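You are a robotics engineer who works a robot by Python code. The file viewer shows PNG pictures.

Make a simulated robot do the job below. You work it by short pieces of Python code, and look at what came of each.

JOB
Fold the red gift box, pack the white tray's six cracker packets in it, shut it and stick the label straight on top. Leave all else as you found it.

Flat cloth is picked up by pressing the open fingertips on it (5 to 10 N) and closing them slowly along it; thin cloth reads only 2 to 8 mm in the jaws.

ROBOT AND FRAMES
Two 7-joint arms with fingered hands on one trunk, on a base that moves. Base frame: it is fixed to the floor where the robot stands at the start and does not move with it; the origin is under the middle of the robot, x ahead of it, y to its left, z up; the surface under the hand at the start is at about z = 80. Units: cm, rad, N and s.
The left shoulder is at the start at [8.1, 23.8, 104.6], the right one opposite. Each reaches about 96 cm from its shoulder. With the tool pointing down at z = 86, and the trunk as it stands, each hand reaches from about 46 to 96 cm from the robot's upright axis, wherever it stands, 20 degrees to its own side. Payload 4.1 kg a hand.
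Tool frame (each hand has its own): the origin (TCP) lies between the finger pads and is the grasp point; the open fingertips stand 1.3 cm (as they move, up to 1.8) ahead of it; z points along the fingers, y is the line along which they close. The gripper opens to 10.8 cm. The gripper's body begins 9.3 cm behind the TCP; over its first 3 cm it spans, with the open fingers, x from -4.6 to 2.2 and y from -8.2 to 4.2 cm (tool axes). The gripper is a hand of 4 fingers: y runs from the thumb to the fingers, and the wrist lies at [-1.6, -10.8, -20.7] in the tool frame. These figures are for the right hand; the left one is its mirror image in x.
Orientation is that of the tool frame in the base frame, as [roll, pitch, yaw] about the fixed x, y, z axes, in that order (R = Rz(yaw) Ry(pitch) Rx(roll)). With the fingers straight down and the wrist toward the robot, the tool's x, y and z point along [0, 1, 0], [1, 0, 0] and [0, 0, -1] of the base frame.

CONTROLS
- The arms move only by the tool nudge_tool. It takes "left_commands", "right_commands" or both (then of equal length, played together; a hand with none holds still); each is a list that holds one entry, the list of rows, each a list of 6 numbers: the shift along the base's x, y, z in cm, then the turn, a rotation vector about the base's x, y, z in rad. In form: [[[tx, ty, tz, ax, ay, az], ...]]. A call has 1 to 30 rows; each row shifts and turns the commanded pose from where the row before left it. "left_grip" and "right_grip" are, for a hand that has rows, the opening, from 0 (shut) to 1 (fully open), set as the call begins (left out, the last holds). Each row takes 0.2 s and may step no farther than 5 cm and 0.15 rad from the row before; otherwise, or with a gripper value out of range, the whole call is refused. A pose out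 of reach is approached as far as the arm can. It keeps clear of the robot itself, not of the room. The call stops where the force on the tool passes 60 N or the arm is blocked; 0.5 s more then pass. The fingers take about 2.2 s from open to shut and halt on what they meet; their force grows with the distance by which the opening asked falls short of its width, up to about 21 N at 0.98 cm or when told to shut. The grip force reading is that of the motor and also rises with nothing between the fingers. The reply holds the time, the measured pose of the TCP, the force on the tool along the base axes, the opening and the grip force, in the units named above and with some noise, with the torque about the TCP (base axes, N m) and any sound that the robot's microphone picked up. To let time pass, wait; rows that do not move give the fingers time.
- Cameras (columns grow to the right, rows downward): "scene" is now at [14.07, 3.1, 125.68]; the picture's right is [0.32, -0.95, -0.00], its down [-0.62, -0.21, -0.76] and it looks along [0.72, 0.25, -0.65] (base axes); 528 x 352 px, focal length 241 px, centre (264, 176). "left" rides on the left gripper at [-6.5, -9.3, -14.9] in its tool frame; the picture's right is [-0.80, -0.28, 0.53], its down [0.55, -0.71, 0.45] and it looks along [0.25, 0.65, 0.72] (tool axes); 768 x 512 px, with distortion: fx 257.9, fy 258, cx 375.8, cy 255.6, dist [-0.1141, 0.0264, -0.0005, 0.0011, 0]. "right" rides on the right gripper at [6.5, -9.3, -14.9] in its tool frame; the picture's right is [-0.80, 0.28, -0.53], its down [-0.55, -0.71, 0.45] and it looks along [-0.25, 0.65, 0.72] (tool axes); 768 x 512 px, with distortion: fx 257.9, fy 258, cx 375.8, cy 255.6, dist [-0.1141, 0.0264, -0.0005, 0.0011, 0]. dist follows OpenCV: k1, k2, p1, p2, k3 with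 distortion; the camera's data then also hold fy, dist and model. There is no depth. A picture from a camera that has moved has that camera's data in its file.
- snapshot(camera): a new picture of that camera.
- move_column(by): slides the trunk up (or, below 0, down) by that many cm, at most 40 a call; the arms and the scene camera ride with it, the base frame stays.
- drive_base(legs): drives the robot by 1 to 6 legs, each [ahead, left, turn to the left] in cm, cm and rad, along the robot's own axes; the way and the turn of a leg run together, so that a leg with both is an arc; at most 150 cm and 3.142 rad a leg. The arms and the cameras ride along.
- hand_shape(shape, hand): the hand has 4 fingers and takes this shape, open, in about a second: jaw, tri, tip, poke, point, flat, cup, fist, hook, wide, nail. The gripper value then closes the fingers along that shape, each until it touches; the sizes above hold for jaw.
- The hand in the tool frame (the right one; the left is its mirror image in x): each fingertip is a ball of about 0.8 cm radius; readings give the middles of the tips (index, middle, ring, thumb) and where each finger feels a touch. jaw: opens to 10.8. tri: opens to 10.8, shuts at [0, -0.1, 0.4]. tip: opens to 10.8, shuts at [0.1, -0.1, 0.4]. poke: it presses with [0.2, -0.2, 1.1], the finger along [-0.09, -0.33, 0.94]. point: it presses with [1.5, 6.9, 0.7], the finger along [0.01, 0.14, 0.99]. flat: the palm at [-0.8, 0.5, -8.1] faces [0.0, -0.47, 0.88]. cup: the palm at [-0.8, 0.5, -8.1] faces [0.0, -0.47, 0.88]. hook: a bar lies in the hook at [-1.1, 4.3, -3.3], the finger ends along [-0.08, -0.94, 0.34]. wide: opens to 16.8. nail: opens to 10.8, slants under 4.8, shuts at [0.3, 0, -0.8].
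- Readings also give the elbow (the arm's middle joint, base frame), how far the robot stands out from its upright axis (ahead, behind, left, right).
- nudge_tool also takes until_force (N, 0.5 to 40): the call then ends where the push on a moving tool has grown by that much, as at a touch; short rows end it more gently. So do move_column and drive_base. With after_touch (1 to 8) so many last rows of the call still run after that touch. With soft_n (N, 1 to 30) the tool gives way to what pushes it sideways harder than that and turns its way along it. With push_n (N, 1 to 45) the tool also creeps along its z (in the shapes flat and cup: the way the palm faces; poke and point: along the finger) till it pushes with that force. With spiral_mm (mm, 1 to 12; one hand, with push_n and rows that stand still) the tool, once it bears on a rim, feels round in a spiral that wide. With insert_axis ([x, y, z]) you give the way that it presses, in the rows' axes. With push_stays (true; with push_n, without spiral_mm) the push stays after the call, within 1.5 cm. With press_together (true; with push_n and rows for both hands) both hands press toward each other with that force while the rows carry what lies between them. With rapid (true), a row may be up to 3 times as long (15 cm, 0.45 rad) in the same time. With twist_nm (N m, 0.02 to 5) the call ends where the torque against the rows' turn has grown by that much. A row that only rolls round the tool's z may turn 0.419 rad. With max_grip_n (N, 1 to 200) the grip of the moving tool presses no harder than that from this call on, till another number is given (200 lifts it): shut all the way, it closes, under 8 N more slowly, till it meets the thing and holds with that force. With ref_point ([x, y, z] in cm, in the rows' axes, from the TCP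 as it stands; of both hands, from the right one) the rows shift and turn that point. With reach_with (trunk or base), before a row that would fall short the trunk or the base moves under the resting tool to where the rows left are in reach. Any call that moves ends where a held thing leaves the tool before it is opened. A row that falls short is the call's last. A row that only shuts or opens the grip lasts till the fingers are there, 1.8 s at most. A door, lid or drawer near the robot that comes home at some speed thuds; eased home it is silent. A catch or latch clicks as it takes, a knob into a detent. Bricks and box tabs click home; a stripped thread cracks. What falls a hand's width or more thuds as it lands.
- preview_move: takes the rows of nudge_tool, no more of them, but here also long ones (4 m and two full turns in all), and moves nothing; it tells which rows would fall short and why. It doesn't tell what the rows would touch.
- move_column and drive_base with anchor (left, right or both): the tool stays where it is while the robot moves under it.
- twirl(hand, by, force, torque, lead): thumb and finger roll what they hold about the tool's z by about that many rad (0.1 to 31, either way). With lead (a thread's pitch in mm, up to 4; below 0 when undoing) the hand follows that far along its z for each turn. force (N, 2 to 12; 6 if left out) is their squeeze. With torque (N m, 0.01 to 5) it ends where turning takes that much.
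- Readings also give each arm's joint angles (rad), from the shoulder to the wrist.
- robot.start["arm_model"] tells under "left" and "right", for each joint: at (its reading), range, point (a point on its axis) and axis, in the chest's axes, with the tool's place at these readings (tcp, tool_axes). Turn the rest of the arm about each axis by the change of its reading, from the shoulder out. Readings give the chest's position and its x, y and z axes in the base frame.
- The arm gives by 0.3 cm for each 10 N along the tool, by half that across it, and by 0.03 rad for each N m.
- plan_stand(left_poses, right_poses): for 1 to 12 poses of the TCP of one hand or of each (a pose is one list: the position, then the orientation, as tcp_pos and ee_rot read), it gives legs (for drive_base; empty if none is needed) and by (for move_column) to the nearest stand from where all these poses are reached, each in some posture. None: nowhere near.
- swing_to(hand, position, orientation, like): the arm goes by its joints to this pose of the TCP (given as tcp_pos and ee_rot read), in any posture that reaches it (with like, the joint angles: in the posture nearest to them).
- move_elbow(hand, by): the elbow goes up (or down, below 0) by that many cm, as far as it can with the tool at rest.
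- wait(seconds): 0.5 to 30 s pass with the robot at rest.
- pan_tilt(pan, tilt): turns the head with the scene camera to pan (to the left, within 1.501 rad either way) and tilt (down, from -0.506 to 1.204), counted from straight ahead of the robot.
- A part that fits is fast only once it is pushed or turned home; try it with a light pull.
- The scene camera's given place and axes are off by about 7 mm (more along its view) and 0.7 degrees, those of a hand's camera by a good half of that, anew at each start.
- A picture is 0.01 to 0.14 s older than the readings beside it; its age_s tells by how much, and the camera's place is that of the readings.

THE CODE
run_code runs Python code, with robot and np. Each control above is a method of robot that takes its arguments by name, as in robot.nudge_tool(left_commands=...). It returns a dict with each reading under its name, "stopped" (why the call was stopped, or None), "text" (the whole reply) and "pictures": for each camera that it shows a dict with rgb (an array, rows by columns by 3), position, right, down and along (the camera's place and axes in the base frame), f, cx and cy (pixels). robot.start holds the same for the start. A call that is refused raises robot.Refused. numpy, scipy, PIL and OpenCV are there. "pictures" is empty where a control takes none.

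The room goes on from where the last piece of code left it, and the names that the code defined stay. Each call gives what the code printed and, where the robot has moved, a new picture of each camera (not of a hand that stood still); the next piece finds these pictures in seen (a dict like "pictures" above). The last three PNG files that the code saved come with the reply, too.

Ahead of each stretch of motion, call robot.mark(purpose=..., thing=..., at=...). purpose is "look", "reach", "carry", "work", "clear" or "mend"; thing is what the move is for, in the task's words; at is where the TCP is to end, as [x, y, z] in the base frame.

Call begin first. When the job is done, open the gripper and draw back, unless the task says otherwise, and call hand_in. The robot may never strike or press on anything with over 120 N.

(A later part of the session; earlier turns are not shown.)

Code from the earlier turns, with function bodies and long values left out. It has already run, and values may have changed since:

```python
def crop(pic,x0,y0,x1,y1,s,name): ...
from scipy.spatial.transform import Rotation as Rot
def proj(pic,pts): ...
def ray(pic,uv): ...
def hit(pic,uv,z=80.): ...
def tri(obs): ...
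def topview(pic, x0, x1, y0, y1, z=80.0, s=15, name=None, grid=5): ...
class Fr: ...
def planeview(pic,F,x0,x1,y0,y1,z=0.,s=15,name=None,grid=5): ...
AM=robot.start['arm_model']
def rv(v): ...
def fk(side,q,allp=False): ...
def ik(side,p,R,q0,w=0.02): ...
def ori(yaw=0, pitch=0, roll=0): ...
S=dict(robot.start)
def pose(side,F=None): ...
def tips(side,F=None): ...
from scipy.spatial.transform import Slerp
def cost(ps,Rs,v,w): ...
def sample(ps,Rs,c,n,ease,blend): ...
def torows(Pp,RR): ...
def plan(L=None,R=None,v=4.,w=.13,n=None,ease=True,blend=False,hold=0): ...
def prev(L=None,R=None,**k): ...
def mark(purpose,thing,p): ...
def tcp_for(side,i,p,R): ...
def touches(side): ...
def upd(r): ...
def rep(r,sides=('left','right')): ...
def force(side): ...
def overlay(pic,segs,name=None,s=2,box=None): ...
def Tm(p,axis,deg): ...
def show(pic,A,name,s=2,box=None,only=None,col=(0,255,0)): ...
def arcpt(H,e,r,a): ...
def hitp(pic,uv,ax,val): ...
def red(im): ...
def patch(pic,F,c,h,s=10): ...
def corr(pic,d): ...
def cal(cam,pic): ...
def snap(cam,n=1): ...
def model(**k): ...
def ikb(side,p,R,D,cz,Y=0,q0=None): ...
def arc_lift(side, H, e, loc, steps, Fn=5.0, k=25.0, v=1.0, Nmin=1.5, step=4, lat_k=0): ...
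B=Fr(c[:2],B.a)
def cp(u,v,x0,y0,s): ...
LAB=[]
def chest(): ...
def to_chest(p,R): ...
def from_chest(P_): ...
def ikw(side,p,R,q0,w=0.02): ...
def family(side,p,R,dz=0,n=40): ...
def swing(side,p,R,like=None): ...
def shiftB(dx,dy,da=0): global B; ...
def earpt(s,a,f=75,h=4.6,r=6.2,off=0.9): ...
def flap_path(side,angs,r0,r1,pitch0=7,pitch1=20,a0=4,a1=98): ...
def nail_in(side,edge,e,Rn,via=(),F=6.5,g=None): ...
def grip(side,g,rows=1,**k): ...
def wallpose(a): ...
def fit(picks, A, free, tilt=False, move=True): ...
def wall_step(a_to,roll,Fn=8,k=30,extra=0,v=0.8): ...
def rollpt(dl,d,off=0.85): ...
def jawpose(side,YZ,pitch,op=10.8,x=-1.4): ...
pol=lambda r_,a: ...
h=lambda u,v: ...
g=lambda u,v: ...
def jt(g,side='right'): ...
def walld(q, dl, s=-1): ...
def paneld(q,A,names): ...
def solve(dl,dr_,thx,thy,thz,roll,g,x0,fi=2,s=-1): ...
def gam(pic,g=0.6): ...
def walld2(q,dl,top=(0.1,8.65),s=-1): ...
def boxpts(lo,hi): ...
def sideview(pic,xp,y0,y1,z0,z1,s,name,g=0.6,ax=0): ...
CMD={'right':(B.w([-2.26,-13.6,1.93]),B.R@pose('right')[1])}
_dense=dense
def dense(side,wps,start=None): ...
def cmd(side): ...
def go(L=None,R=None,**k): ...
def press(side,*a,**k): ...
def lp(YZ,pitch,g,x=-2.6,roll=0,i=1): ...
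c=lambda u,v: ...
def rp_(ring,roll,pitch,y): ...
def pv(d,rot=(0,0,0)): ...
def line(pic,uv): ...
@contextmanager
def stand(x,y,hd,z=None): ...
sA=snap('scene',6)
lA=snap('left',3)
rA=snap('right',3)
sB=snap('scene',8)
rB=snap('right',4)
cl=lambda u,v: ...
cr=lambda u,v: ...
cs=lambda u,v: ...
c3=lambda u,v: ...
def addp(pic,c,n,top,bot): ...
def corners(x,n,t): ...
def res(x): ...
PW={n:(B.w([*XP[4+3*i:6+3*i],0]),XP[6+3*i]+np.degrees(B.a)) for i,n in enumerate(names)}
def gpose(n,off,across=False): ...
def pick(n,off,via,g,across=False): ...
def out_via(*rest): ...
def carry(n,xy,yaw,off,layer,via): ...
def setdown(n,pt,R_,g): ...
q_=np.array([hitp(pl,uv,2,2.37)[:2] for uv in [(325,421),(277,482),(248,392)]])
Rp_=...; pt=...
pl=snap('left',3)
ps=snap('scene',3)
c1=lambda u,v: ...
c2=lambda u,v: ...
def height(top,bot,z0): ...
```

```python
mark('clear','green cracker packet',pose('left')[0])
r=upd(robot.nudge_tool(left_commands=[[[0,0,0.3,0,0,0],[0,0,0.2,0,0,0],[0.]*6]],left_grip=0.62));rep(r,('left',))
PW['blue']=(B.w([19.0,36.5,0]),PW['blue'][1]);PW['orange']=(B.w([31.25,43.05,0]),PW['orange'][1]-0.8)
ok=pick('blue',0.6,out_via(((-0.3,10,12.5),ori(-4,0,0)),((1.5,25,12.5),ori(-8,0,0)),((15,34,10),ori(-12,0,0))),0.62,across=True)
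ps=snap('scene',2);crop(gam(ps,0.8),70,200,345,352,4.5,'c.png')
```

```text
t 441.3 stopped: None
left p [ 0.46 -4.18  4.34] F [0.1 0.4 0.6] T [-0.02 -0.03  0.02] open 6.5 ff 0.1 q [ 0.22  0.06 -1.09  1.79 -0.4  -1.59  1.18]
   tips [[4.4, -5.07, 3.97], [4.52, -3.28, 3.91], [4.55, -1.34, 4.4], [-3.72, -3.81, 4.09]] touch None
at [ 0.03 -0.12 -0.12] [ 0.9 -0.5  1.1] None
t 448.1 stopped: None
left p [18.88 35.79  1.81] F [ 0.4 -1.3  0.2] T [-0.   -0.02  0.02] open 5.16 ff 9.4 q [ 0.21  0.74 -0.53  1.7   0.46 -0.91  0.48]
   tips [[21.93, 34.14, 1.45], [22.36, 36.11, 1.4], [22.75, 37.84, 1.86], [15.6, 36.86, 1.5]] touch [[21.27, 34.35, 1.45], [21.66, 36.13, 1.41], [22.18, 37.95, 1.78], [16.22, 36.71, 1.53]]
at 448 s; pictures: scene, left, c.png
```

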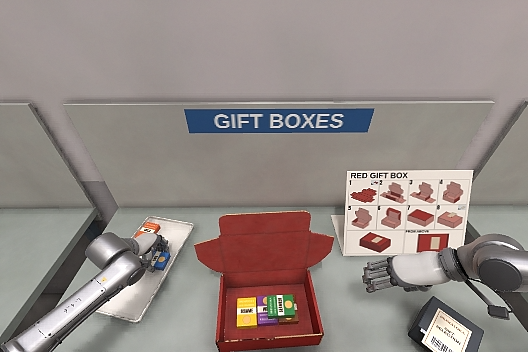

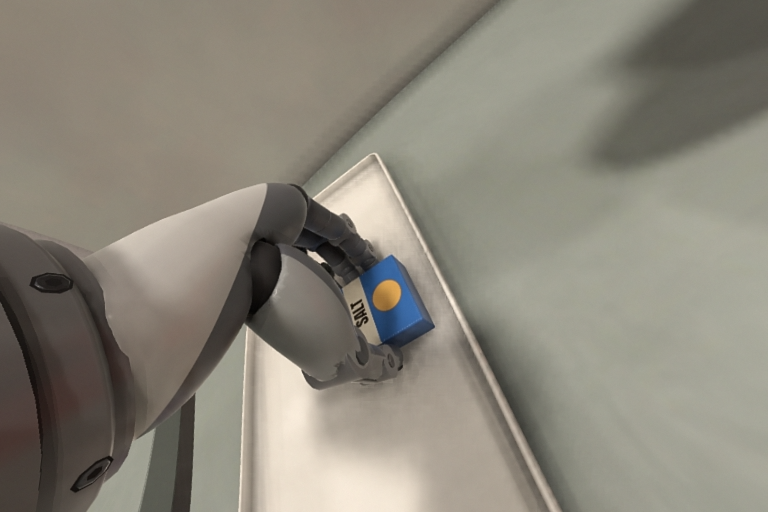

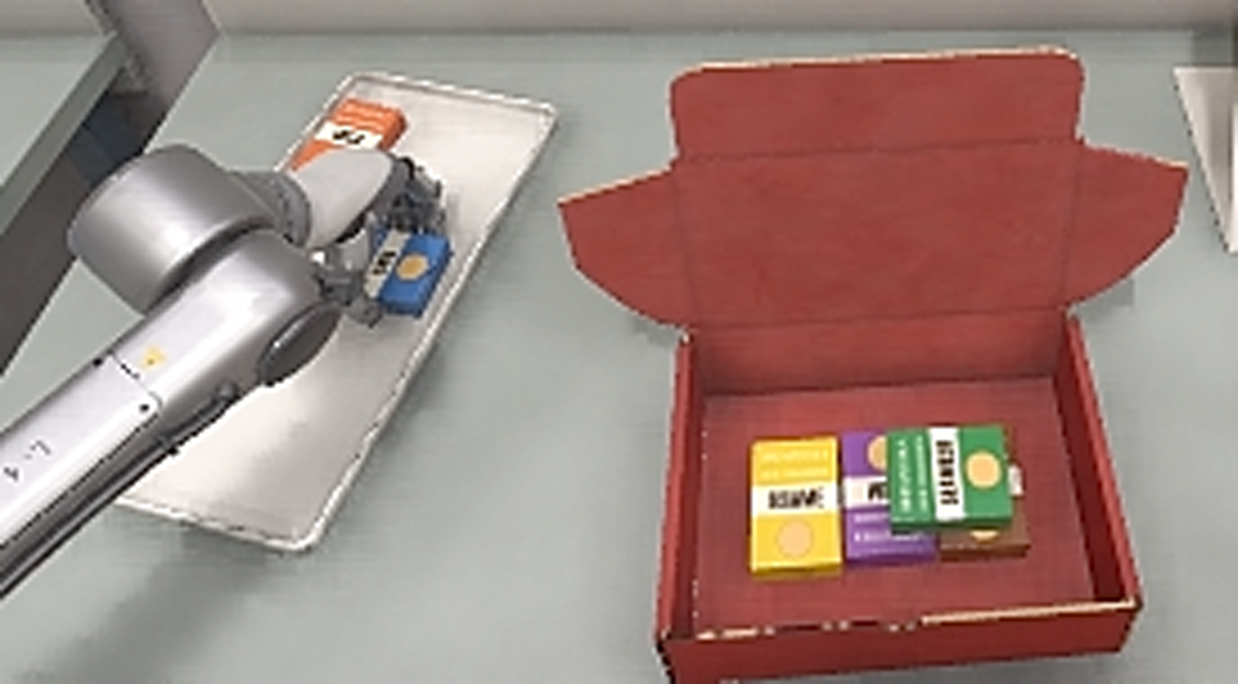

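```python
def place(n,xy,off,dz,via,g):
    p,R=pose('left');R_=ori(0,0,0);CMD.pop('left',None)
    pt=np.array([xy[0],xy[1],p[2]+dz])-off*R_[:,0]
    wp=[(p+[0,0,3.5],R)]+list(via)+[(np.r_[pt[:2]+[-0.3,0.8],12.0],R_),(np.r_[pt[:2],pt[2]+3.0],R_),(pt+[0,0,0.9],R_)]
    r=go(L=wp,v=4,blend=True,quiet=True,m=('carry','%s cracker packet'%n,'left'))
    print('above',np.round(pose('left')[0]-pt,2),np.round(force('left'),1),S['left_opening'])
    if r['stopped'] or 'short' in r['text'] or np.linalg.norm(force('left'))>3: rep(r);raise RuntimeError('check')
    CMD.pop('left',None)
    r=go(L=[(pt+[0,0,-0.25],R_)],v=0.25,ease=False,until_force=2.0,quiet=True,m=('carry','%s cracker packet'%n,'left'))
    print('down',np.round(pose('left')[0]-pt,2),np.round(force('left'),1),r['stopped'])
    mark('clear','%s cracker packet'%n,pt);r=grip('left',g)
place('blue',(0.45,4.25),1.0,2.1,[((14,34,10.5),ori(-12,0,0)),((1.5,25,13),ori(-7,0,0)),((-0.3,12,13),ori(-3,0,0))],0.62)
ok=pick('orange',0.6,out_via(((-0.3,13,12.5),ori(-4,0,0)),((2.5,26,12.5),ori(-9,0,0)),((25,39.5,10),ori(-16,0,0))),0.8)
ps=snap('scene',2);crop(gam(ps,0.8),70,200,345,352,4.5,'c.png')
```

```text
above [-0.02 -0.03  0.8 ] [-0.3  0.7  0.2] 5.02
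down [ 0.07  0.12 -0.09] [ 0.1 -0.7  1.5] None
t 455.4 stopped: None
left p [0.36 3.42 3.82] F [ 0.2 -0.   0.4] T [-0.02 -0.01  0.02] open 6.73 ff 0.1 q [ 0.15  0.22 -1.04  1.94 -0.36 -1.56  1.13]
   tips [[4.43, 2.61, 3.27], [4.43, 4.4, 3.28], [4.47, 6.23, 3.88], [-3.69, 3.72, 3.48]] touch None
at [0.17 0.06 0.06] [-0.5 -0.4  0.8] None
t 462.9 stopped: None
left p [31.23 42.53  2.02] F [-0.4 -0.6  0.1] T [-0.   -0.01  0.01] open 7.43 ff 8.3 q [ 0.55  0.74 -0.58  1.16  0.92 -0.75  0.  ]
   tips [[34.94, 40.43, 1.57], [35.74, 42.13, 1.63], [36.22, 43.85, 2.07], [26.96, 44.5, 1.74]] touch [[34.49, 40.51, 1.52], None, None, [27.65, 44.1, 1.7]]
at 463 s; pictures: scene, left, c.png
```

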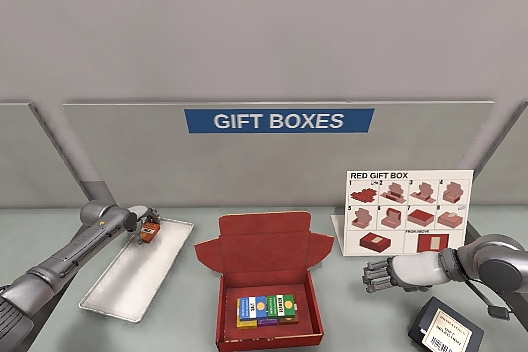

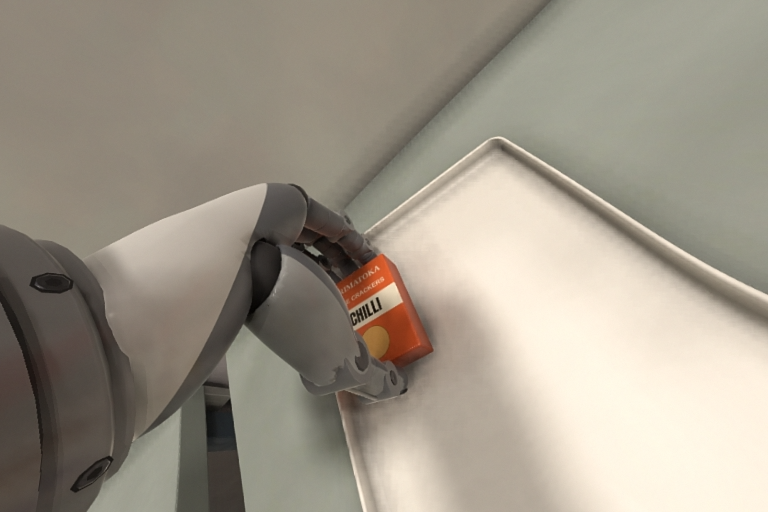

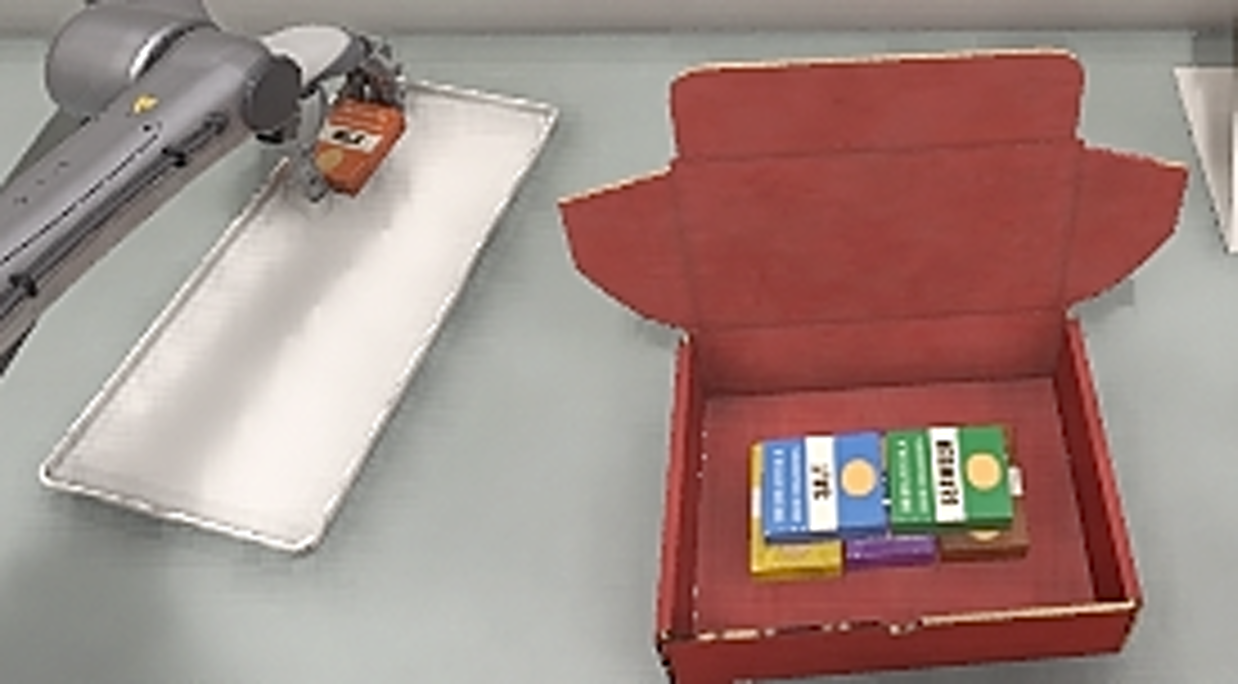

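```python
place('orange',(0.4,0.3),0.7,4.15,[((24,39.5,10.5),ori(-16,0,0)),((2.5,26,13),ori(-9,0,0)),((-0.3,10,13),ori(-3,0,0))],0.8)
pl=snap('left',3);ps=snap('scene',3);pr=snap('right',3);crop(gam(pl,0.7),230,180,560,512,3,'a.png')
```

```text
above [ 0.06 -0.28  0.83] [-0.1 -0.3 -0.1] 7.24
down [-0.09  0.11  0.11] [-1.3 -0.1  0.7] stopped in row 5 (left hand): the force on the tool changed by as much as was asked; the commanded pose now lies on the row's line, as far along as the tool got
t 470.8 stopped: None
left p [ 0.31 -0.29  6.26] F [1.1 0.5 0. ] T [ 0.   -0.04 -0.01] open 8.83 ff 0.1 q [ 0.22  0.15 -1.09  1.94 -0.35 -1.66  1.16]
   tips [[5.25, -1.18, 5.78], [5.4, 0.59, 5.84], [5.45, 2.42, 6.26], [-4.75, 0.37, 5.99]] touch None
at 471 s; pictures: scene, left, a.png
```

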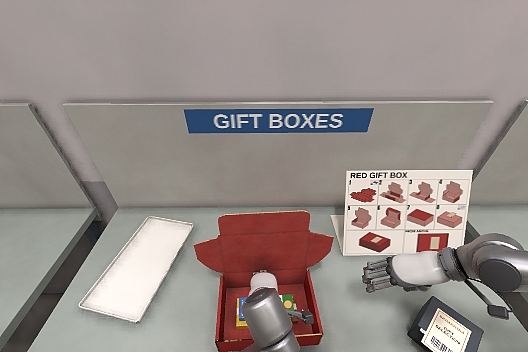

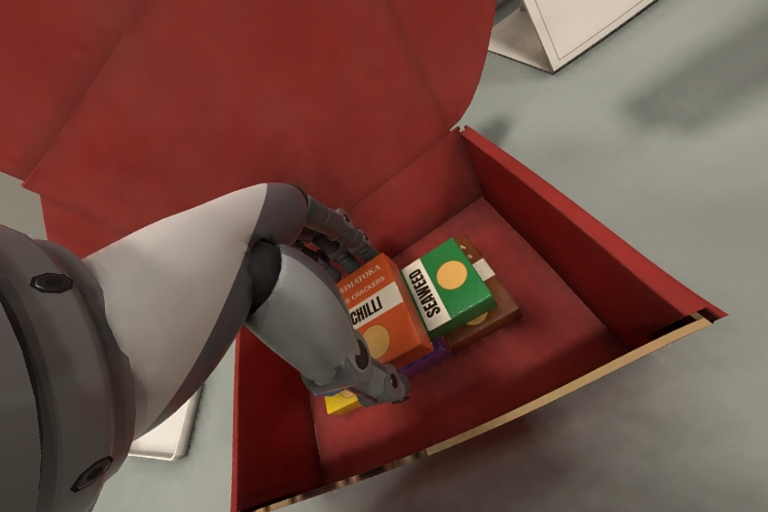

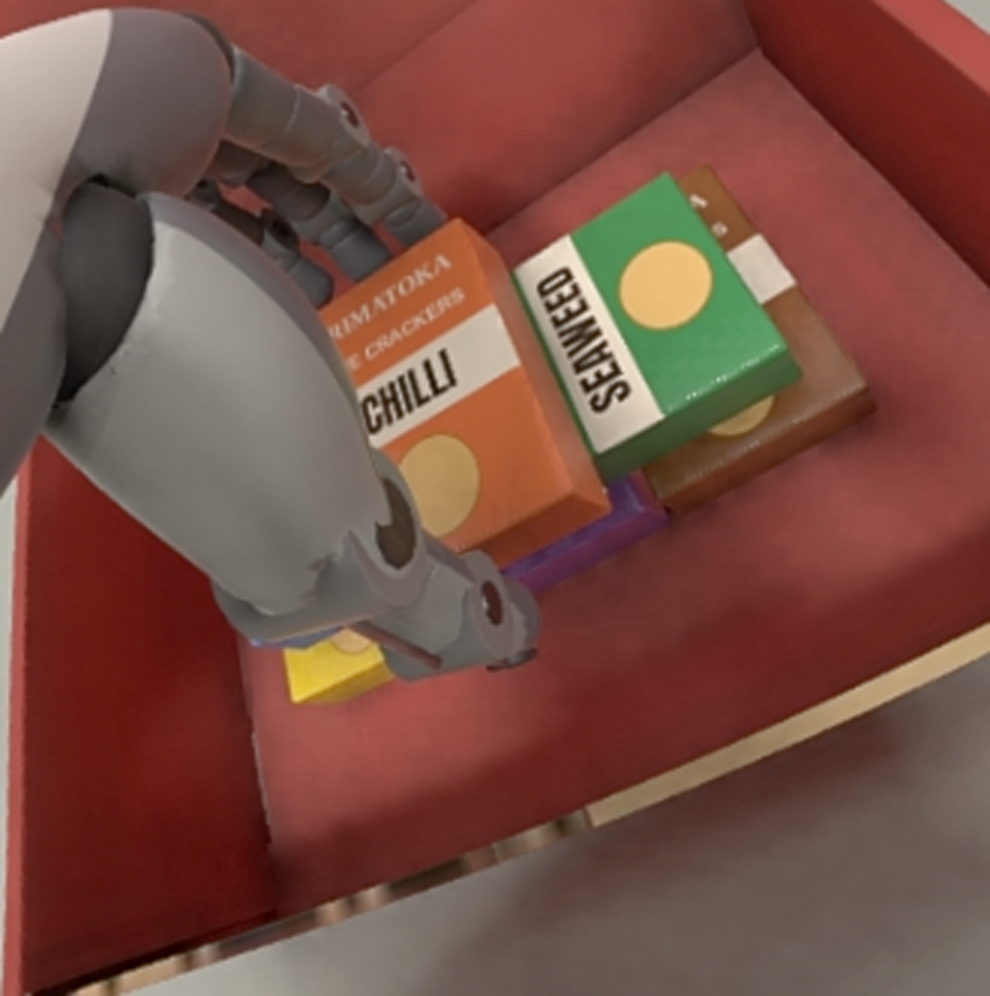

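```python
def dori(s,a=35,t=25,c=15):
    a,t=np.radians(a),np.radians(t)
    z=np.array([np.cos(t)*np.cos(a),-s*np.cos(t)*np.sin(a),-np.sin(t)]);y=np.array([-np.sin(a),-s*np.cos(a),0])
    R_=np.c_[np.cross(y,z),y,z];return R_@rv([0,0,-s*np.radians(c)])
for s in (1,-1): print(np.round(dori(s),2))
def lidpt(psi,s_,u,w,H=(9.15,7.9)):
    a=np.radians(psi);return np.array([H[0]-s_*np.cos(a)-u*np.sin(a),w,H[1]+s_*np.sin(a)-u*np.cos(a)])
GD=0.8
def dpose(s,psi,u,w,s_=10.8,R_=None,H=(9.15,7.9)):
    R_=dori(s) if R_ is None else R_
    return (lidpt(psi,s_,u,s*w,H)-R_@jt(GD,'left' if s>0 else 'right')[0],R_)
def chain(side,wps,q=None,show_=True):
    q=np.array(S[side+'_joint angles']) if q is None else q
    ps_,Rs_=_dense(side,wps,None);idx=np.linspace(0,len(ps_)-1,min(len(ps_),14)).astype(int)
    for i in idx:
        q,e=ikw(side,ps_[i],Rs_[i],q)
        if show_: print(np.round(ps_[i]),np.round(q,2),round(e,2),np.round(from_chest(fk(side,q,True)[2][3])))
    return q
sq=[(-3.2,21),(-2.92,18.63),(0.53,17.7),(2.73,15.69),(4.27,12.48)]
for s,side,pre in ((1,'left',[((0,0,13),ori(0,0,0)),((-2,14,17),ori(-45,5,10))]),(-1,'right',[])):
    print(side);q=chain(side,pre+[dpose(s,93,u,w) for u,w in sq]+[dpose(s,psi,4.27,12.48) for psi in (70,50,31)])
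    if s>0:
        for pt_,R_ in (((-3,14,20),ori(-50,10,15)),((-4.4,-2,21),ori(-15,10,0)),((-4.4,-2,21),ori(0,5,0)),((-3,-2,12),ori(-15,10,0))):
            q,e=ikw(side,pt_,R_,q);print(pt_,np.round(q,2),round(e,2))
```

```text
[[ 0.48 -0.46  0.74]
 [-0.02 -0.85 -0.52]
 [ 0.88  0.23 -0.42]]
[[-0.48 -0.46  0.74]
 [-0.02  0.85  0.52]
 [-0.88  0.23 -0.42]]
left
[ 0. -0.  6.] [ 0.22  0.16 -1.08  1.93 -0.34 -1.65  1.16] 0.0 [-25.  29.  16.]
[ 0.  0. 13.] [ 0.27  0.12 -1.05  2.08 -0.32 -1.84  1.08] 0.0 [-23.  28.  17.]
[-2. 14. 17.] [-0.17 -0.37 -0.27  2.48 -0.06 -1.73 -0.79] 0.08 [-39.  13.  18.]
[15. 25. 18.] [ 0.15  0.24  0.37  1.89  1.54 -1.57 -2.13] 0.0 [-26.  37.  17.]
[15. 23. 18.] [ 0.14  0.2   0.34  1.93  1.5  -1.54 -2.11] 0.0 [-27.  35.  17.]
[12. 22. 18.] [ 0.06  0.18  0.33  2.04  1.5  -1.55 -2.08] 0.0 [-30.  35.  16.]
[ 9. 20. 19.] [ 0.01  0.14  0.29  2.12  1.47 -1.54 -2.06] 0.0 [-32.  33.  16.]
[ 8. 17. 19.] [-0.03  0.08  0.23  2.19  1.4  -1.52 -2.04] 0.0 [-34.  31.  15.]
[ 4. 17. 16.] [-0.15  0.05  0.22  2.23  1.41 -1.52 -2.11] 0.0 [-38.  30.  15.]
[ 1. 17. 13.] [-0.22  0.03  0.21  2.21  1.42 -1.51 -2.21] 0.0 [-41.  29.  15.]
[ 0. 17. 10.] [-0.26  0.02  0.2   2.14  1.42 -1.5  -2.33] 0.0 [-43.  29.  16.]
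(-3, 14, 20) [-0.13 -0.37 -0.31  2.48 -0.09 -1.74 -0.86] 3.27
(-4.4, -2, 21) [-0.27 -0.37 -0.92  2.24 -0.73 -1.48  0.17] 0.0
(-4.4, -2, 21) [-0.14 -0.37 -0.94  2.14 -0.87 -1.68  0.48] 0.0
(-3, -2, 12) [-0.19 -0.12 -0.91  2.08 -0.62 -1.32  0.48] 0.0
right
[ -2. -30.  16.] [ 0.88  1.61 -1.48  2.3   1.73 -0.31 -0.98] 0.0 [-29. -58.  57.]
[ 15. -25.  18.] [ 1.1   1.22 -1.99  1.63  0.66  0.89 -0.68] 0.0 [-17. -53.  51.]
[ 15. -23.  18.] [ 1.09  1.22 -1.96  1.69  0.68  0.83 -0.72] 0.0 [-16. -53.  50.]
[ 12. -22.  18.] [ 1.06  1.27 -1.95  1.82  0.69  0.76 -0.8 ] 0.0 [-18. -54.  51.]
[  9. -20.  19.] [ 1.02  1.29 -1.91  1.93  0.73  0.68 -0.87] 0.0 [-19. -54.  51.]
[  8. -17.  19.] [ 0.98  1.28 -1.85  2.03  0.8   0.58 -0.97] 0.0 [-20. -54.  50.]
[  4. -17.  16.] [ 0.88  1.3  -1.84  2.08  0.81  0.57 -1.08] 0.0 [-22. -55.  48.]
[  1. -17.  13.] [ 0.8   1.28 -1.84  2.06  0.82  0.59 -1.16] 0.0 [-22. -55.  46.]
[  0. -17.  10.] [ 0.75  1.22 -1.85  1.99  0.81  0.62 -1.2 ] 0.0 [-22. -54.  44.]
at 471 s; pictures: none, as the robot has not moved
```

```python
crop(gam(rA,0.7),120,305,360,512,5,'a.png');crop(gam(sA,0.8),370,280,460,352,13,'b.png');crop(gam(lA,0.6),455,0,550,70,12,'c.png')
```

```text
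at 471 s; pictures: a.png, b.png, c.png
```

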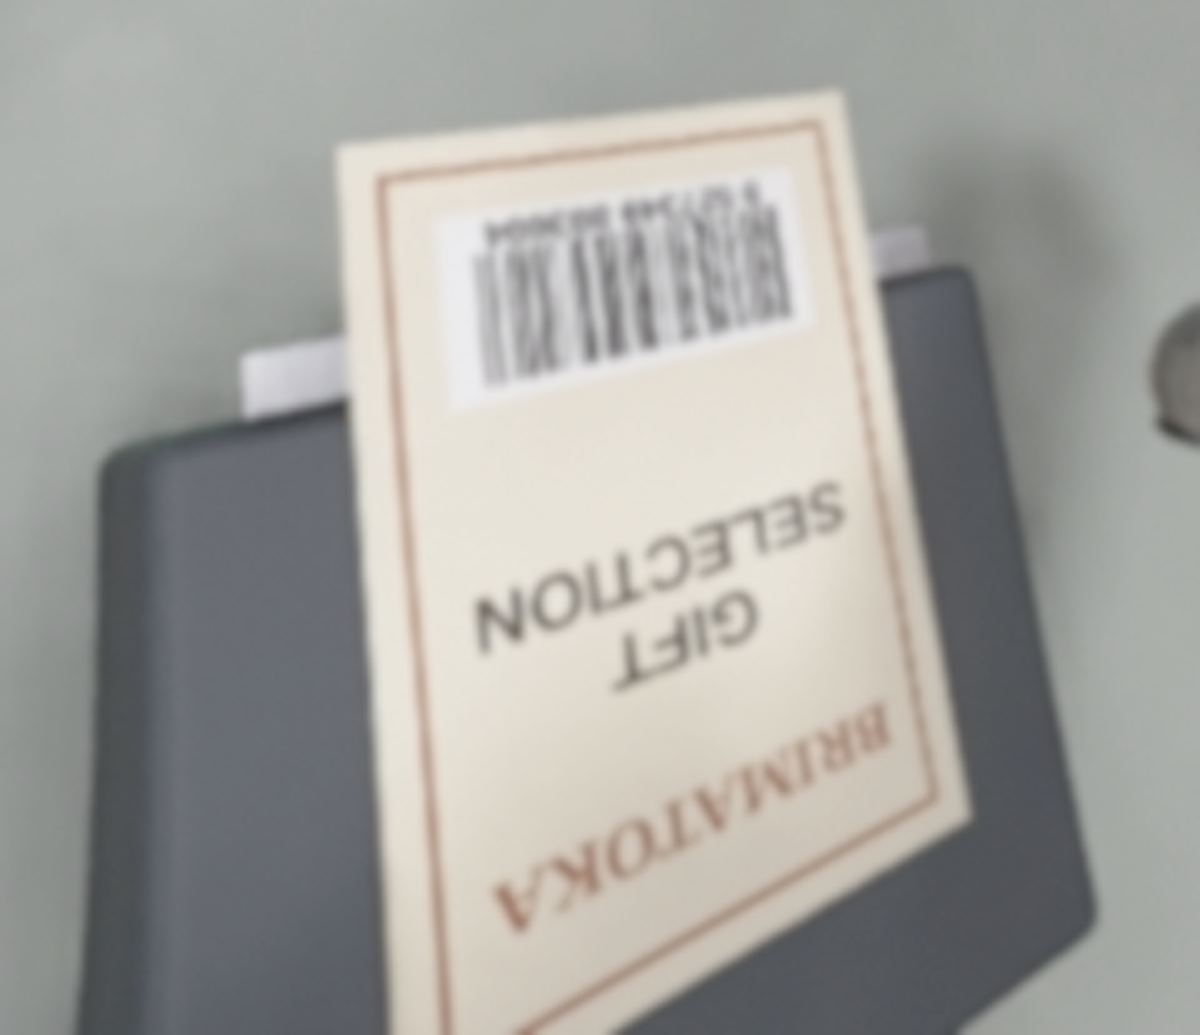

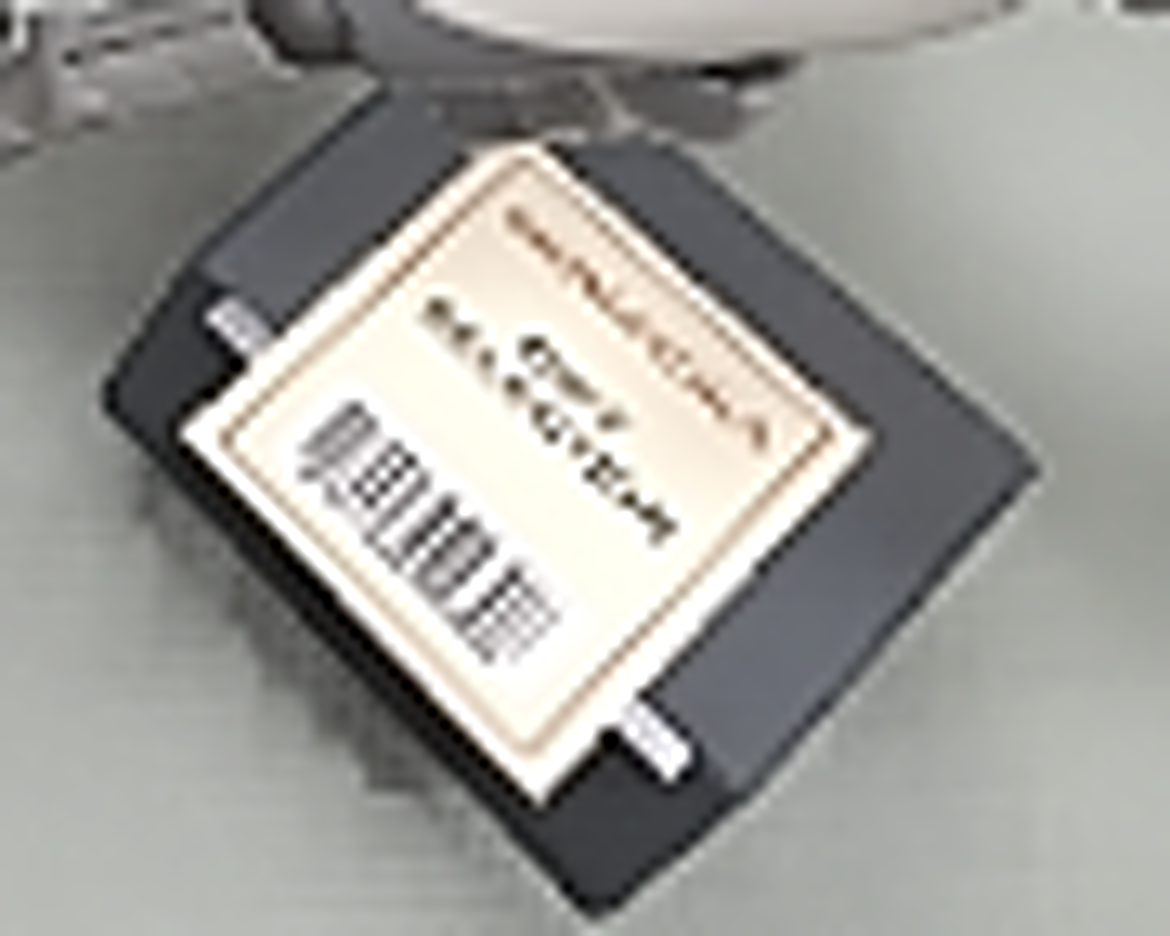

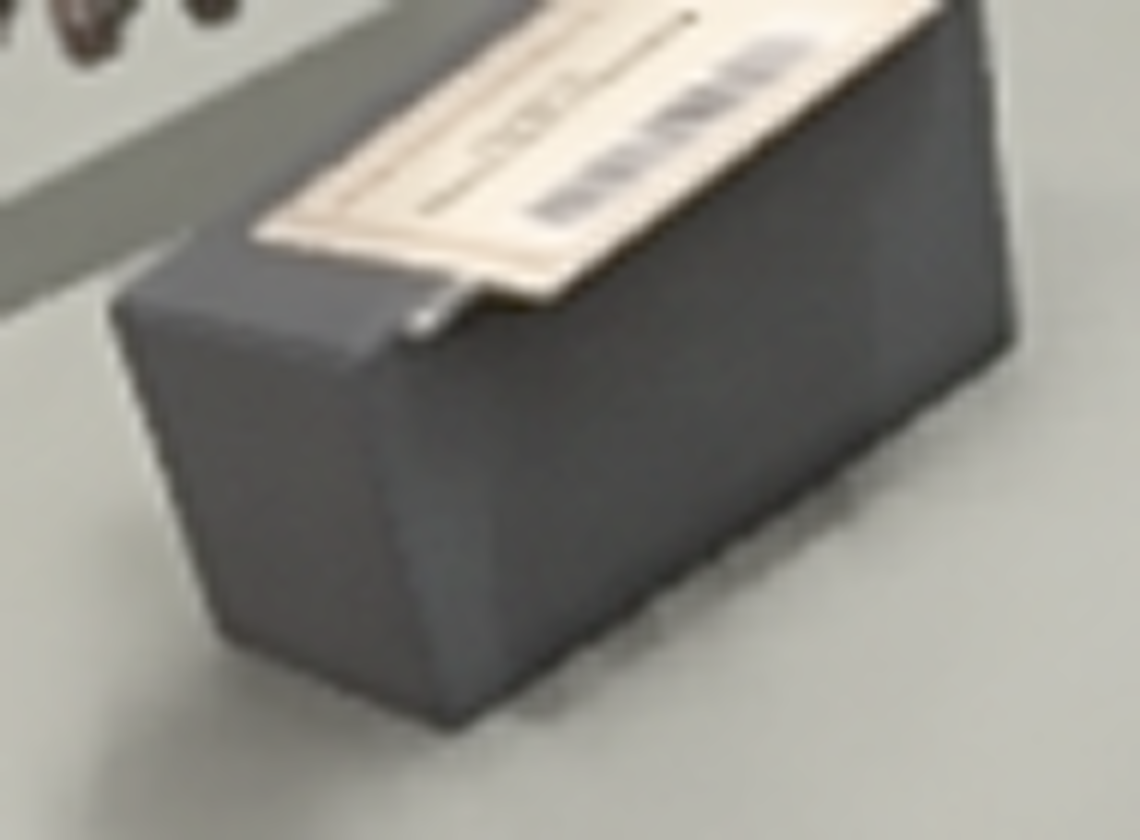

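```python
ca=lambda u,v:cp(u,v,120,305,5);cb=lambda u,v:cp(u,v,370,280,13);cc=lambda u,v:cp(u,v,455,0,12)
def T_(*o):
    t=tri(list(o));print(np.round(B.b(t[0]),2),np.round(t[1],1).tolist());return t[0]
nl=T_((rA,ca(843,90)),(sA,cb(178,432)),(lA,cc(548,298)),(rB,(164.5,371.5)))
nr=T_((rA,ca(335,146)),(sA,cb(540,803)))
fl=T_((rA,ca(972,818)),(lA,cc(252,236)))
fr=B.w(hitp(sA,cb(875,432),2,B.b(fl)[2]));print(np.round(B.b(fr),2))
print('peel bar');b1=T_((rA,ca(924,226)),(sA,cb(205,322)));b2=T_((rA,ca(241,354)),(sA,cb(672,780)))
print('stand');s1=T_((rA,ca(972,268)),(sA,cb(200,268)),(lA,cc(360,365)));s2_=T_((sA,cb(100,400)),(lA,cc(452,732)));s3_=T_((sA,cb(597,920)),(lA,cc(1018,345)));s4=T_((rA,ca(1098,920)),(lA,cc(112,302)))
print(np.linalg.norm(nl-nr),np.linalg.norm(nl-fl),np.linalg.norm(nr-fr),np.linalg.norm(fl-fr))
d=B.b((fl+fr)/2)-B.b((nl+nr)/2);print(d,np.degrees(np.arctan2(d[1],d[0])));d=B.b(nl)-B.b(nr);print(np.degrees(np.arctan2(d[1],d[0]))-90)
print('old LAB',LAB if 'LAB' in globals() else None)
crop(gam(sB,0.9),340,165,480,262,9,'a.png');crop(gam(rA,0.8),400,385,700,512,4,'b.png')
```

```text
[-11.53 -36.41   7.39] [[0.1, 0.6], [0.1, -0.1], [-0.3, 0.2], [-1.3, -1.3]]
[-17.56 -41.26   7.46] [[-0.1, 0.0], [-0.0, -0.0]]
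[ -4.33 -45.33   7.54] [[-0.0, -0.0], [-0.0, -0.0]]
[-10.14 -50.33   7.54]
peel bar
[ -9.14 -37.58   7.28] [[-0.9, -0.3], [-0.1, -0.4]]
[-16.91 -43.88   7.42] [[-0.0, 0.0], [-0.0, -0.0]]
stand
[ -7.96 -37.78   7.2 ] [[-1.6, -0.1], [-0.3, -0.4], [-0.1, -0.2]]
[ -7.81 -37.82   0.19] [[-0.1, -0.2], [0.2, -0.0]]
[-16.92 -45.27   0.11] [[-0.1, -0.3], [0.3, -0.1]]
[ -1.16 -46.05   7.32] [[0.2, 0.0], [0.1, -0.0]]
7.744835309095104 11.467615238194433 11.720879804630265 7.66141568740948
[ 7.3125289  -8.99650824  0.11435102] -50.89514847426727
-51.17491689823103
old LAB [array([ 79.03035701, -24.87576874,  87.49694332]), array([ 74.97236205, -31.38467548,  87.79356966]), array([ 65.2576281 , -25.93352786,  87.44403708]), array([ 69.10877958, -19.2161589 ,  87.31530696])]
at 471 s; pictures: a.png, b.png
```

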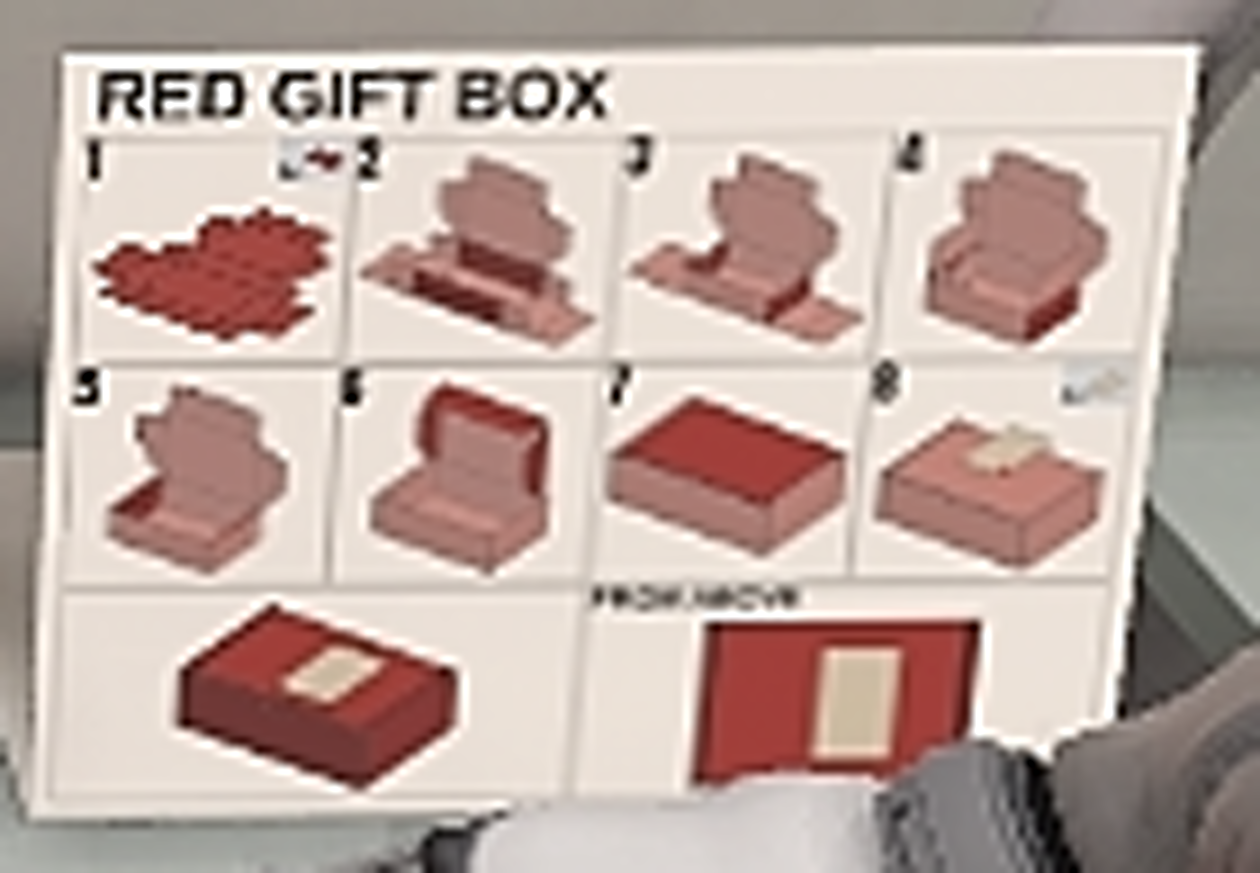

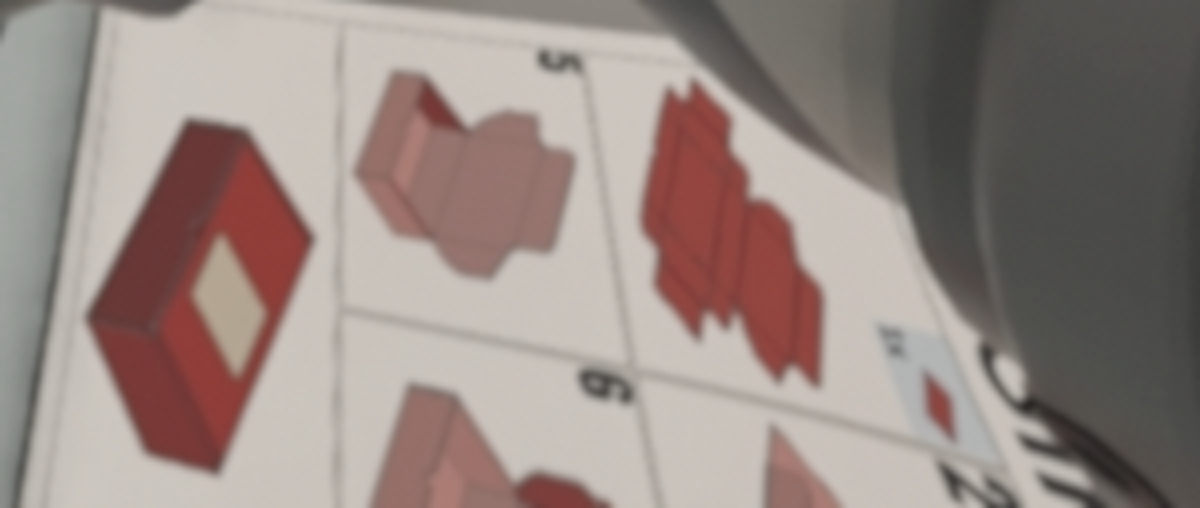

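```python
LABw=np.array([nl,nr,fr,fl])
def chain2(side,wps,q,start,n=10,pr_=True):
    ps_,Rs_=_dense(side,wps,start);idx=np.linspace(0,len(ps_)-1,min(len(ps_),n)).astype(int);out=[]
    full=[]
    for i in range(len(ps_)-1):
        sl=Slerp([0,1],Rot.from_matrix([Rs_[i],Rs_[i+1]]));m=int(max(np.linalg.norm(ps_[i+1]-ps_[i])/8,Rot.from_matrix(Rs_[i+1]@Rs_[i].T).magnitude()/0.35))+1
        for f in np.arange(1,m+1)/m:
            q,e=ikw(side,ps_[i]+(ps_[i+1]-ps_[i])*f,sl(f).as_matrix(),q);full.append(e)
        if pr_: print('  ',np.round(ps_[i+1]),np.round(q,2),round(max(full[-m:]),2),np.round(from_chest(fk(side,q,True)[2][3])))
    return q
qL0=np.array([0.27,0.12,-1.05,2.08,-0.32,-1.84,1.08]);qR0=np.array(S['right_joint angles'])
FL=rv([0,0,np.pi])
pk=np.array([-13.8,-39.8,7.4])
for st in ((-64,-2,-1),):
  with stand(*st):
    dx=np.array([st[0]+44.2,st[1]-1.3,0])
    print('left');qL=chain2('left',[(np.array([-6,20,17.]),ori(-50,10,25))]+[dpose(1,93,u,w) for u,w in sq[::4]]+[dpose(1,31,4.27,12.48),(np.array([-3,16,20.]),ori(-50,10,20)),(np.array([-4.4,-2,21]),ori(0,3,0)),(np.array([-3,-2,12.]),ori(0,10,0))],qL0,(np.array([0,0,13.])+dx,ori(0,0,0)))
    print('right');qR=chain2('right',[dpose(-1,93,u,w) for u,w in sq[::4]]+[dpose(-1,31,4.27,12.48),(np.array([8,-22,12.]),ori(88,8,-15)),(np.array([10.6,-12,5.]),ori(90,8,0)),(np.array([8,-22,16.]),ori(88,8,-5))],qR0,(pose('right')[0]+dx,pose('right')[1]))
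    s0_=(np.array([8,-22,16.]),ori(88,8,-5))
    print('right standard');chain2('right',[(np.array([-12,-26,18.]),ori(20,30,0)),(pk+[-4,5,0.5],ori(-51,66,0)),(pk,ori(-51,66,0)),(np.array([-4.5,-2,11.5]),ori(0,73,0))],qR,s0_)
    print('right flipped');chain2('right',[(np.array([-10,-28,18.]),ori(0,70,0)@rv([0,0,-np.pi/2])),(pk+[-4,5,0.5],ori(-51,90,0)@FL),(pk,ori(-51,90,0)@FL),(np.array([-4.5,-2,11.5]),ori(0,73,0)@FL)],qR,s0_)
    s1_=(np.array([-3,-2,14.]),ori(0,10,0))
    print('left standard');chain2('left',[(np.array([-14,-22,16.]),ori(-35,45,0)),(pk+[-4,5,0.5],ori(-51,66,0)),(pk,ori(-51,66,0)),(np.array([-4.5,-2,11.5]),ori(0,73,0))],qL,s1_)
```

```text
left
   [-6. 20. 17.] [ 0.38  1.04 -0.88  2.17  0.28 -0.8   0.3 ] 0.0 [-43.  52.  35.]
   [15. 25. 18.] [ 0.98  0.74 -1.64  0.52  0.34  1.28 -0.12] 0.0 [-25.  40.  39.]
   [ 8. 17. 19.] [ 0.87  0.98 -1.46  1.28  0.26  0.76 -0.25] 0.0 [-30.  48.  41.]
   [ 0. 17. 10.] [ 0.66  0.96 -1.4   1.36  0.26  0.73 -0.44] 0.0 [-35.  49.  36.]
   [-3. 16. 20.] [ 0.56  1.   -0.93  2.14  0.45 -0.86  0.34] 0.0 [-37.  50.  36.]
   [-4. -2. 21.] [ 0.73  0.34 -0.96  1.95  0.16 -1.75  1.21] 0.0 [-29.  28.  27.]
   [-3. -2. 12.] [ 0.62  0.35 -1.1   1.78 -0.08 -1.46  1.31] 0.0 [-32.  29.  25.]
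right
   [ 15. -25.  18.] [ 0.87  0.63 -0.51  0.77  2.27 -1.19 -2.67] 0.0 [-27. -43.  37.]
   [  8. -17.  19.] [ 0.67  0.76 -0.65  1.41  2.25 -0.78 -2.43] 0.0 [-33. -49.  33.]
   [  0. -17.  10.] [ 0.46  0.74 -0.64  1.49  2.24 -0.73 -2.59] 0.0 [-39. -49.  29.]
   [  8. -22.  12.] [ 0.99  0.8  -1.11  1.27  1.97 -0.81 -1.37] 0.0 [-26. -47.  42.]
   [ 11. -12.   5.] [ 1.1   0.2  -0.59  0.36  1.58 -1.21 -1.58] 1.17 [-21. -26.  39.]
   [  8. -22.  16.] [ 1.34 -0.08  1.61  0.82 -0.5  -1.78 -2.04] 0.0 [-20. -18.  44.]
right standard
   [-12. -26.  18.] [ 1.58 -0.37  2.38  2.26 -0.06 -1.9  -2.09] 0.0 [-24.  -6.  47.]
   [-18. -35.   8.] [ 0.84 -0.37  2.54  1.29  1.81 -1.78 -2.66] 9.73 [-35. -12.  26.]
   [-14. -40.   7.] [ 0.98 -0.37  2.54  1.51  1.68 -1.52 -2.55] 6.04 [-31. -11.  29.]
   [-4. -2. 12.] [ 0.88 -0.37  2.54  0.69  0.92 -1.94 -2.97] 9.83 [-33. -11.  27.]
right flipped
   [-10. -28.  18.] [ 1.34 -0.37  2.    2.   -0.05 -1.98 -2.97] 9.46 [-25.  -8.  40.]
   [-18. -35.   8.] [-0.25 -0.31 -0.15  1.76 -1.12 -1.04 -2.03] 0.0 [-63. -14.  17.]
   [-14. -40.   7.] [-0.11 -0.22 -0.04  1.7  -1.   -1.04 -2.08] 0.0 [-58. -18.  16.]
   [-4. -2. 12.] [ 0.1  -0.37 -0.52  1.62 -0.57 -1.33 -2.66] 0.0 [-52. -11.  19.]
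left standard
   [-14. -22.  16.] [ 0.59  0.24 -1.44  1.67 -0.86 -0.95  1.59] 0.0 [-34.  25.  22.]
   [-18. -35.   8.] [ 0.75 -0.09 -1.75  0.85 -1.59 -1.    2.63] 0.0 [-33.  12.  24.]
   [-14. -40.   7.] [ 0.81 -0.3  -1.77  0.43 -1.64 -0.97  2.9 ] 0.0 [-35.   4.  27.]
   [-4. -2. 12.] [ 0.5   0.3  -1.4   1.21 -1.43 -1.46  2.18] 0.0 [-37.  28.  21.]
at 471 s; pictures: none, as the robot has not moved
```

```python
rng=np.random.default_rng(0)
def sols(side,p,R,n=40,top=4,qref=None):
    rg=np.array(AM[side]['range']);out=[]
    for i in range(n):
        q,e=ikw(side,p,R,rng.uniform(rg[:,0],rg[:,1]),w=0.002)
        if e<0.1:
            el=from_chest(fk(side,q,True)[2][3]);m=np.min(np.r_[q-rg[:,0],rg[:,1]-q]);out.append((m,q,el))
    out.sort(key=lambda o:-o[0]);keep=[]
    for o in out:
        if all(np.abs(o[1]-k[1]).max()>1.2 for k in keep): keep.append(o)
    for m,q,el in keep[:top]: print('    ',round(m,2),np.round(q,2),np.round(el))
    return keep
for st in ((-58,-2,0),(-70,-6,0)):
  with stand(*st):
    print('STAND',st)
    for nm,side,p_,R_ in (('R std pick','right',pk,ori(-51,66,0)),('R std place','right',(-4.5,-2,11.5),ori(0,73,0)),('R flip pick','right',pk,ori(-51,90,0)@FL),('R flip place','right',(-4.5,-2,11.5),ori(0,73,0)@FL),
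        ('L std pick','left',pk,ori(-51,66,0)),('L std place','left',(-4.5,-2,11.5),ori(0,73,0)),('L flip pick','left',pk,ori(-51,90,0)@FL),('L flip place','left',(-4.5,-2,11.5),ori(0,73,0)@FL)):
        print(' ',nm);sols(side,np.array(p_),R_,n=24,top=3)
```

```text
STAND (-58, -2, 0)
  R std pick
     0.42 [-0.18  0.46 -0.66  1.91  1.59  1.59 -1.49] [-56. -41.  18.]
     0.42 [-0.34  0.02 -0.1   1.51 -2.1  -1.07  2.18] [-61. -26.  16.]
  R std place
     0.64 [ 0.3   0.28 -1.25  1.32 -1.66 -1.36  2.11] [-38. -33.  18.]
     0.64 [ 0.3   0.32 -1.27  1.74  1.57  1.37 -1.44] [-38. -34.  18.]
     0.04 [-0.32 -0.36 -0.47  1.54  0.16  0.61 -0.65] [-59. -11.  19.]
  R flip pick
     0.47 [-0.14  0.41 -0.65  1.89 -0.68 -1.54 -1.54] [-54. -40.  17.]
     0.23 [ 1.1   0.78 -2.34  2.11  0.34 -1.76 -0.07] [-19. -46.  42.]
     0.17 [-0.32 -0.23  0.14  2.14  2.46  1.02  0.64] [-59. -17.  17.]
  R flip place
     0.51 [ 1.18  0.41 -1.91  2.01  0.37 -1.48 -0.95] [-14. -31.  40.]
     0.44 [ 1.54  0.25 -1.96  1.79 -2.43  1.23  2.23] [-11. -22.  52.]
     0.19 [ 0.01 -0.21 -0.74  1.8  -0.54 -1.45 -2.5 ] [-48. -16.  16.]
  L std pick
     0.2 [ 0.61 -0.2  -1.58  1.11  1.61  0.86 -0.98] [-32.   9.  22.]
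     0.15 [ 0.54 -0.25 -1.32  0.67 -2.19 -0.79  2.76] [-34.   8.  22.]
     0.03 [ 0.16 -0.37 -0.62  0.95  2.73 -0.51 -2.94] [-44.   6.  19.]
  L std place
     0.67 [ 0.26  0.27 -1.19  1.32 -1.71 -1.31  2.11] [-40.  29.  17.]
     0.53 [ 0.39  0.34 -1.37  1.75  1.65  1.48 -1.43] [-35.  31.  19.]
  L flip pick
     0.19 [ 0.78 -0.21 -1.74  1.18 -0.19 -0.83 -1.72] [-28.   8.  26.]
  L flip place
     0.5 [ 1.13  0.42 -1.86  2.01  0.34 -1.51 -1.01] [-15.  28.  39.]
     0.13 [-0.01 -0.22 -0.4   1.99  2.74  1.45  0.26] [-49.  12.  16.]
     0.03 [ 0.86  0.41 -1.25  1.87 -2.83  1.6   1.49] [-20.  30.  31.]
STAND (-70, -6, 0)
  R std pick
     0.6 [ 0.05  0.2  -0.47  1.22 -1.67 -1.4   2.02] [-58. -36.  16.]
  R std place
     0.49 [ 0.46  0.09 -1.05  0.93 -1.72 -1.19  2.28] [-44. -29.  20.]
     0.3 [ 0.2  -0.1  -0.69  1.35  1.12  0.82 -1.21] [-54. -24.  17.]
  R flip pick
     0.43 [ 0.06  0.03 -0.33  1.56 -0.84 -1.33 -1.8 ] [-58. -30.  15.]
     0.39 [ 1.13  0.71 -2.13  1.83  0.46 -1.62 -0.32] [-29. -47.  42.]
     0.24 [ 1.15  0.68 -1.85  1.63 -2.62  1.59  2.49] [-28. -45.  43.]
  R flip place
     0.72 [ 1.23  0.32 -1.8   1.63  0.51 -1.24 -1.17] [-25. -31.  41.]
     0.37 [ 1.26  0.3  -1.54  1.39 -2.49  1.2   1.61] [-25. -30.  43.]
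  L std pick
     0.21 [ 0.73 -0.19 -1.49  0.87  1.44  0.79 -0.63] [-40.   5.  25.]
     0.03 [ 0.43 -0.37 -0.32  0.74  2.51 -0.61 -2.69] [-47.   2.  22.]
  L std place
     0.74 [ 0.45  0.33 -1.13  1.53  1.69  1.23 -1.27] [-44.  26.  21.]
     0.7 [ 0.47  0.3  -1.16  1.1  -1.59 -1.23  2.3 ] [-44.  25.  21.]
     0.05 [ 0.02 -0.36 -0.2   1.33  0.17  0.55 -0.54] [-59.   4.  18.]
  L flip pick
     0.29 [ 0.88 -0.11 -1.64  1.06 -0.08 -0.59 -1.8 ] [-36.   7.  28.]
  L flip place
     0.62 [ 0.79  0.44 -1.32  1.73  0.24 -1.39 -1.63] [-34.  28.  30.]
     0.48 [ 1.47  0.42 -1.89  1.53 -2.38  0.99  1.88] [-23.  20.  51.]
     0.03 [ 0.25 -0.26 -0.08  1.72  2.83  1.35  0.11] [-52.   7.  18.]
at 471 s; pictures: none, as the robot has not moved
```

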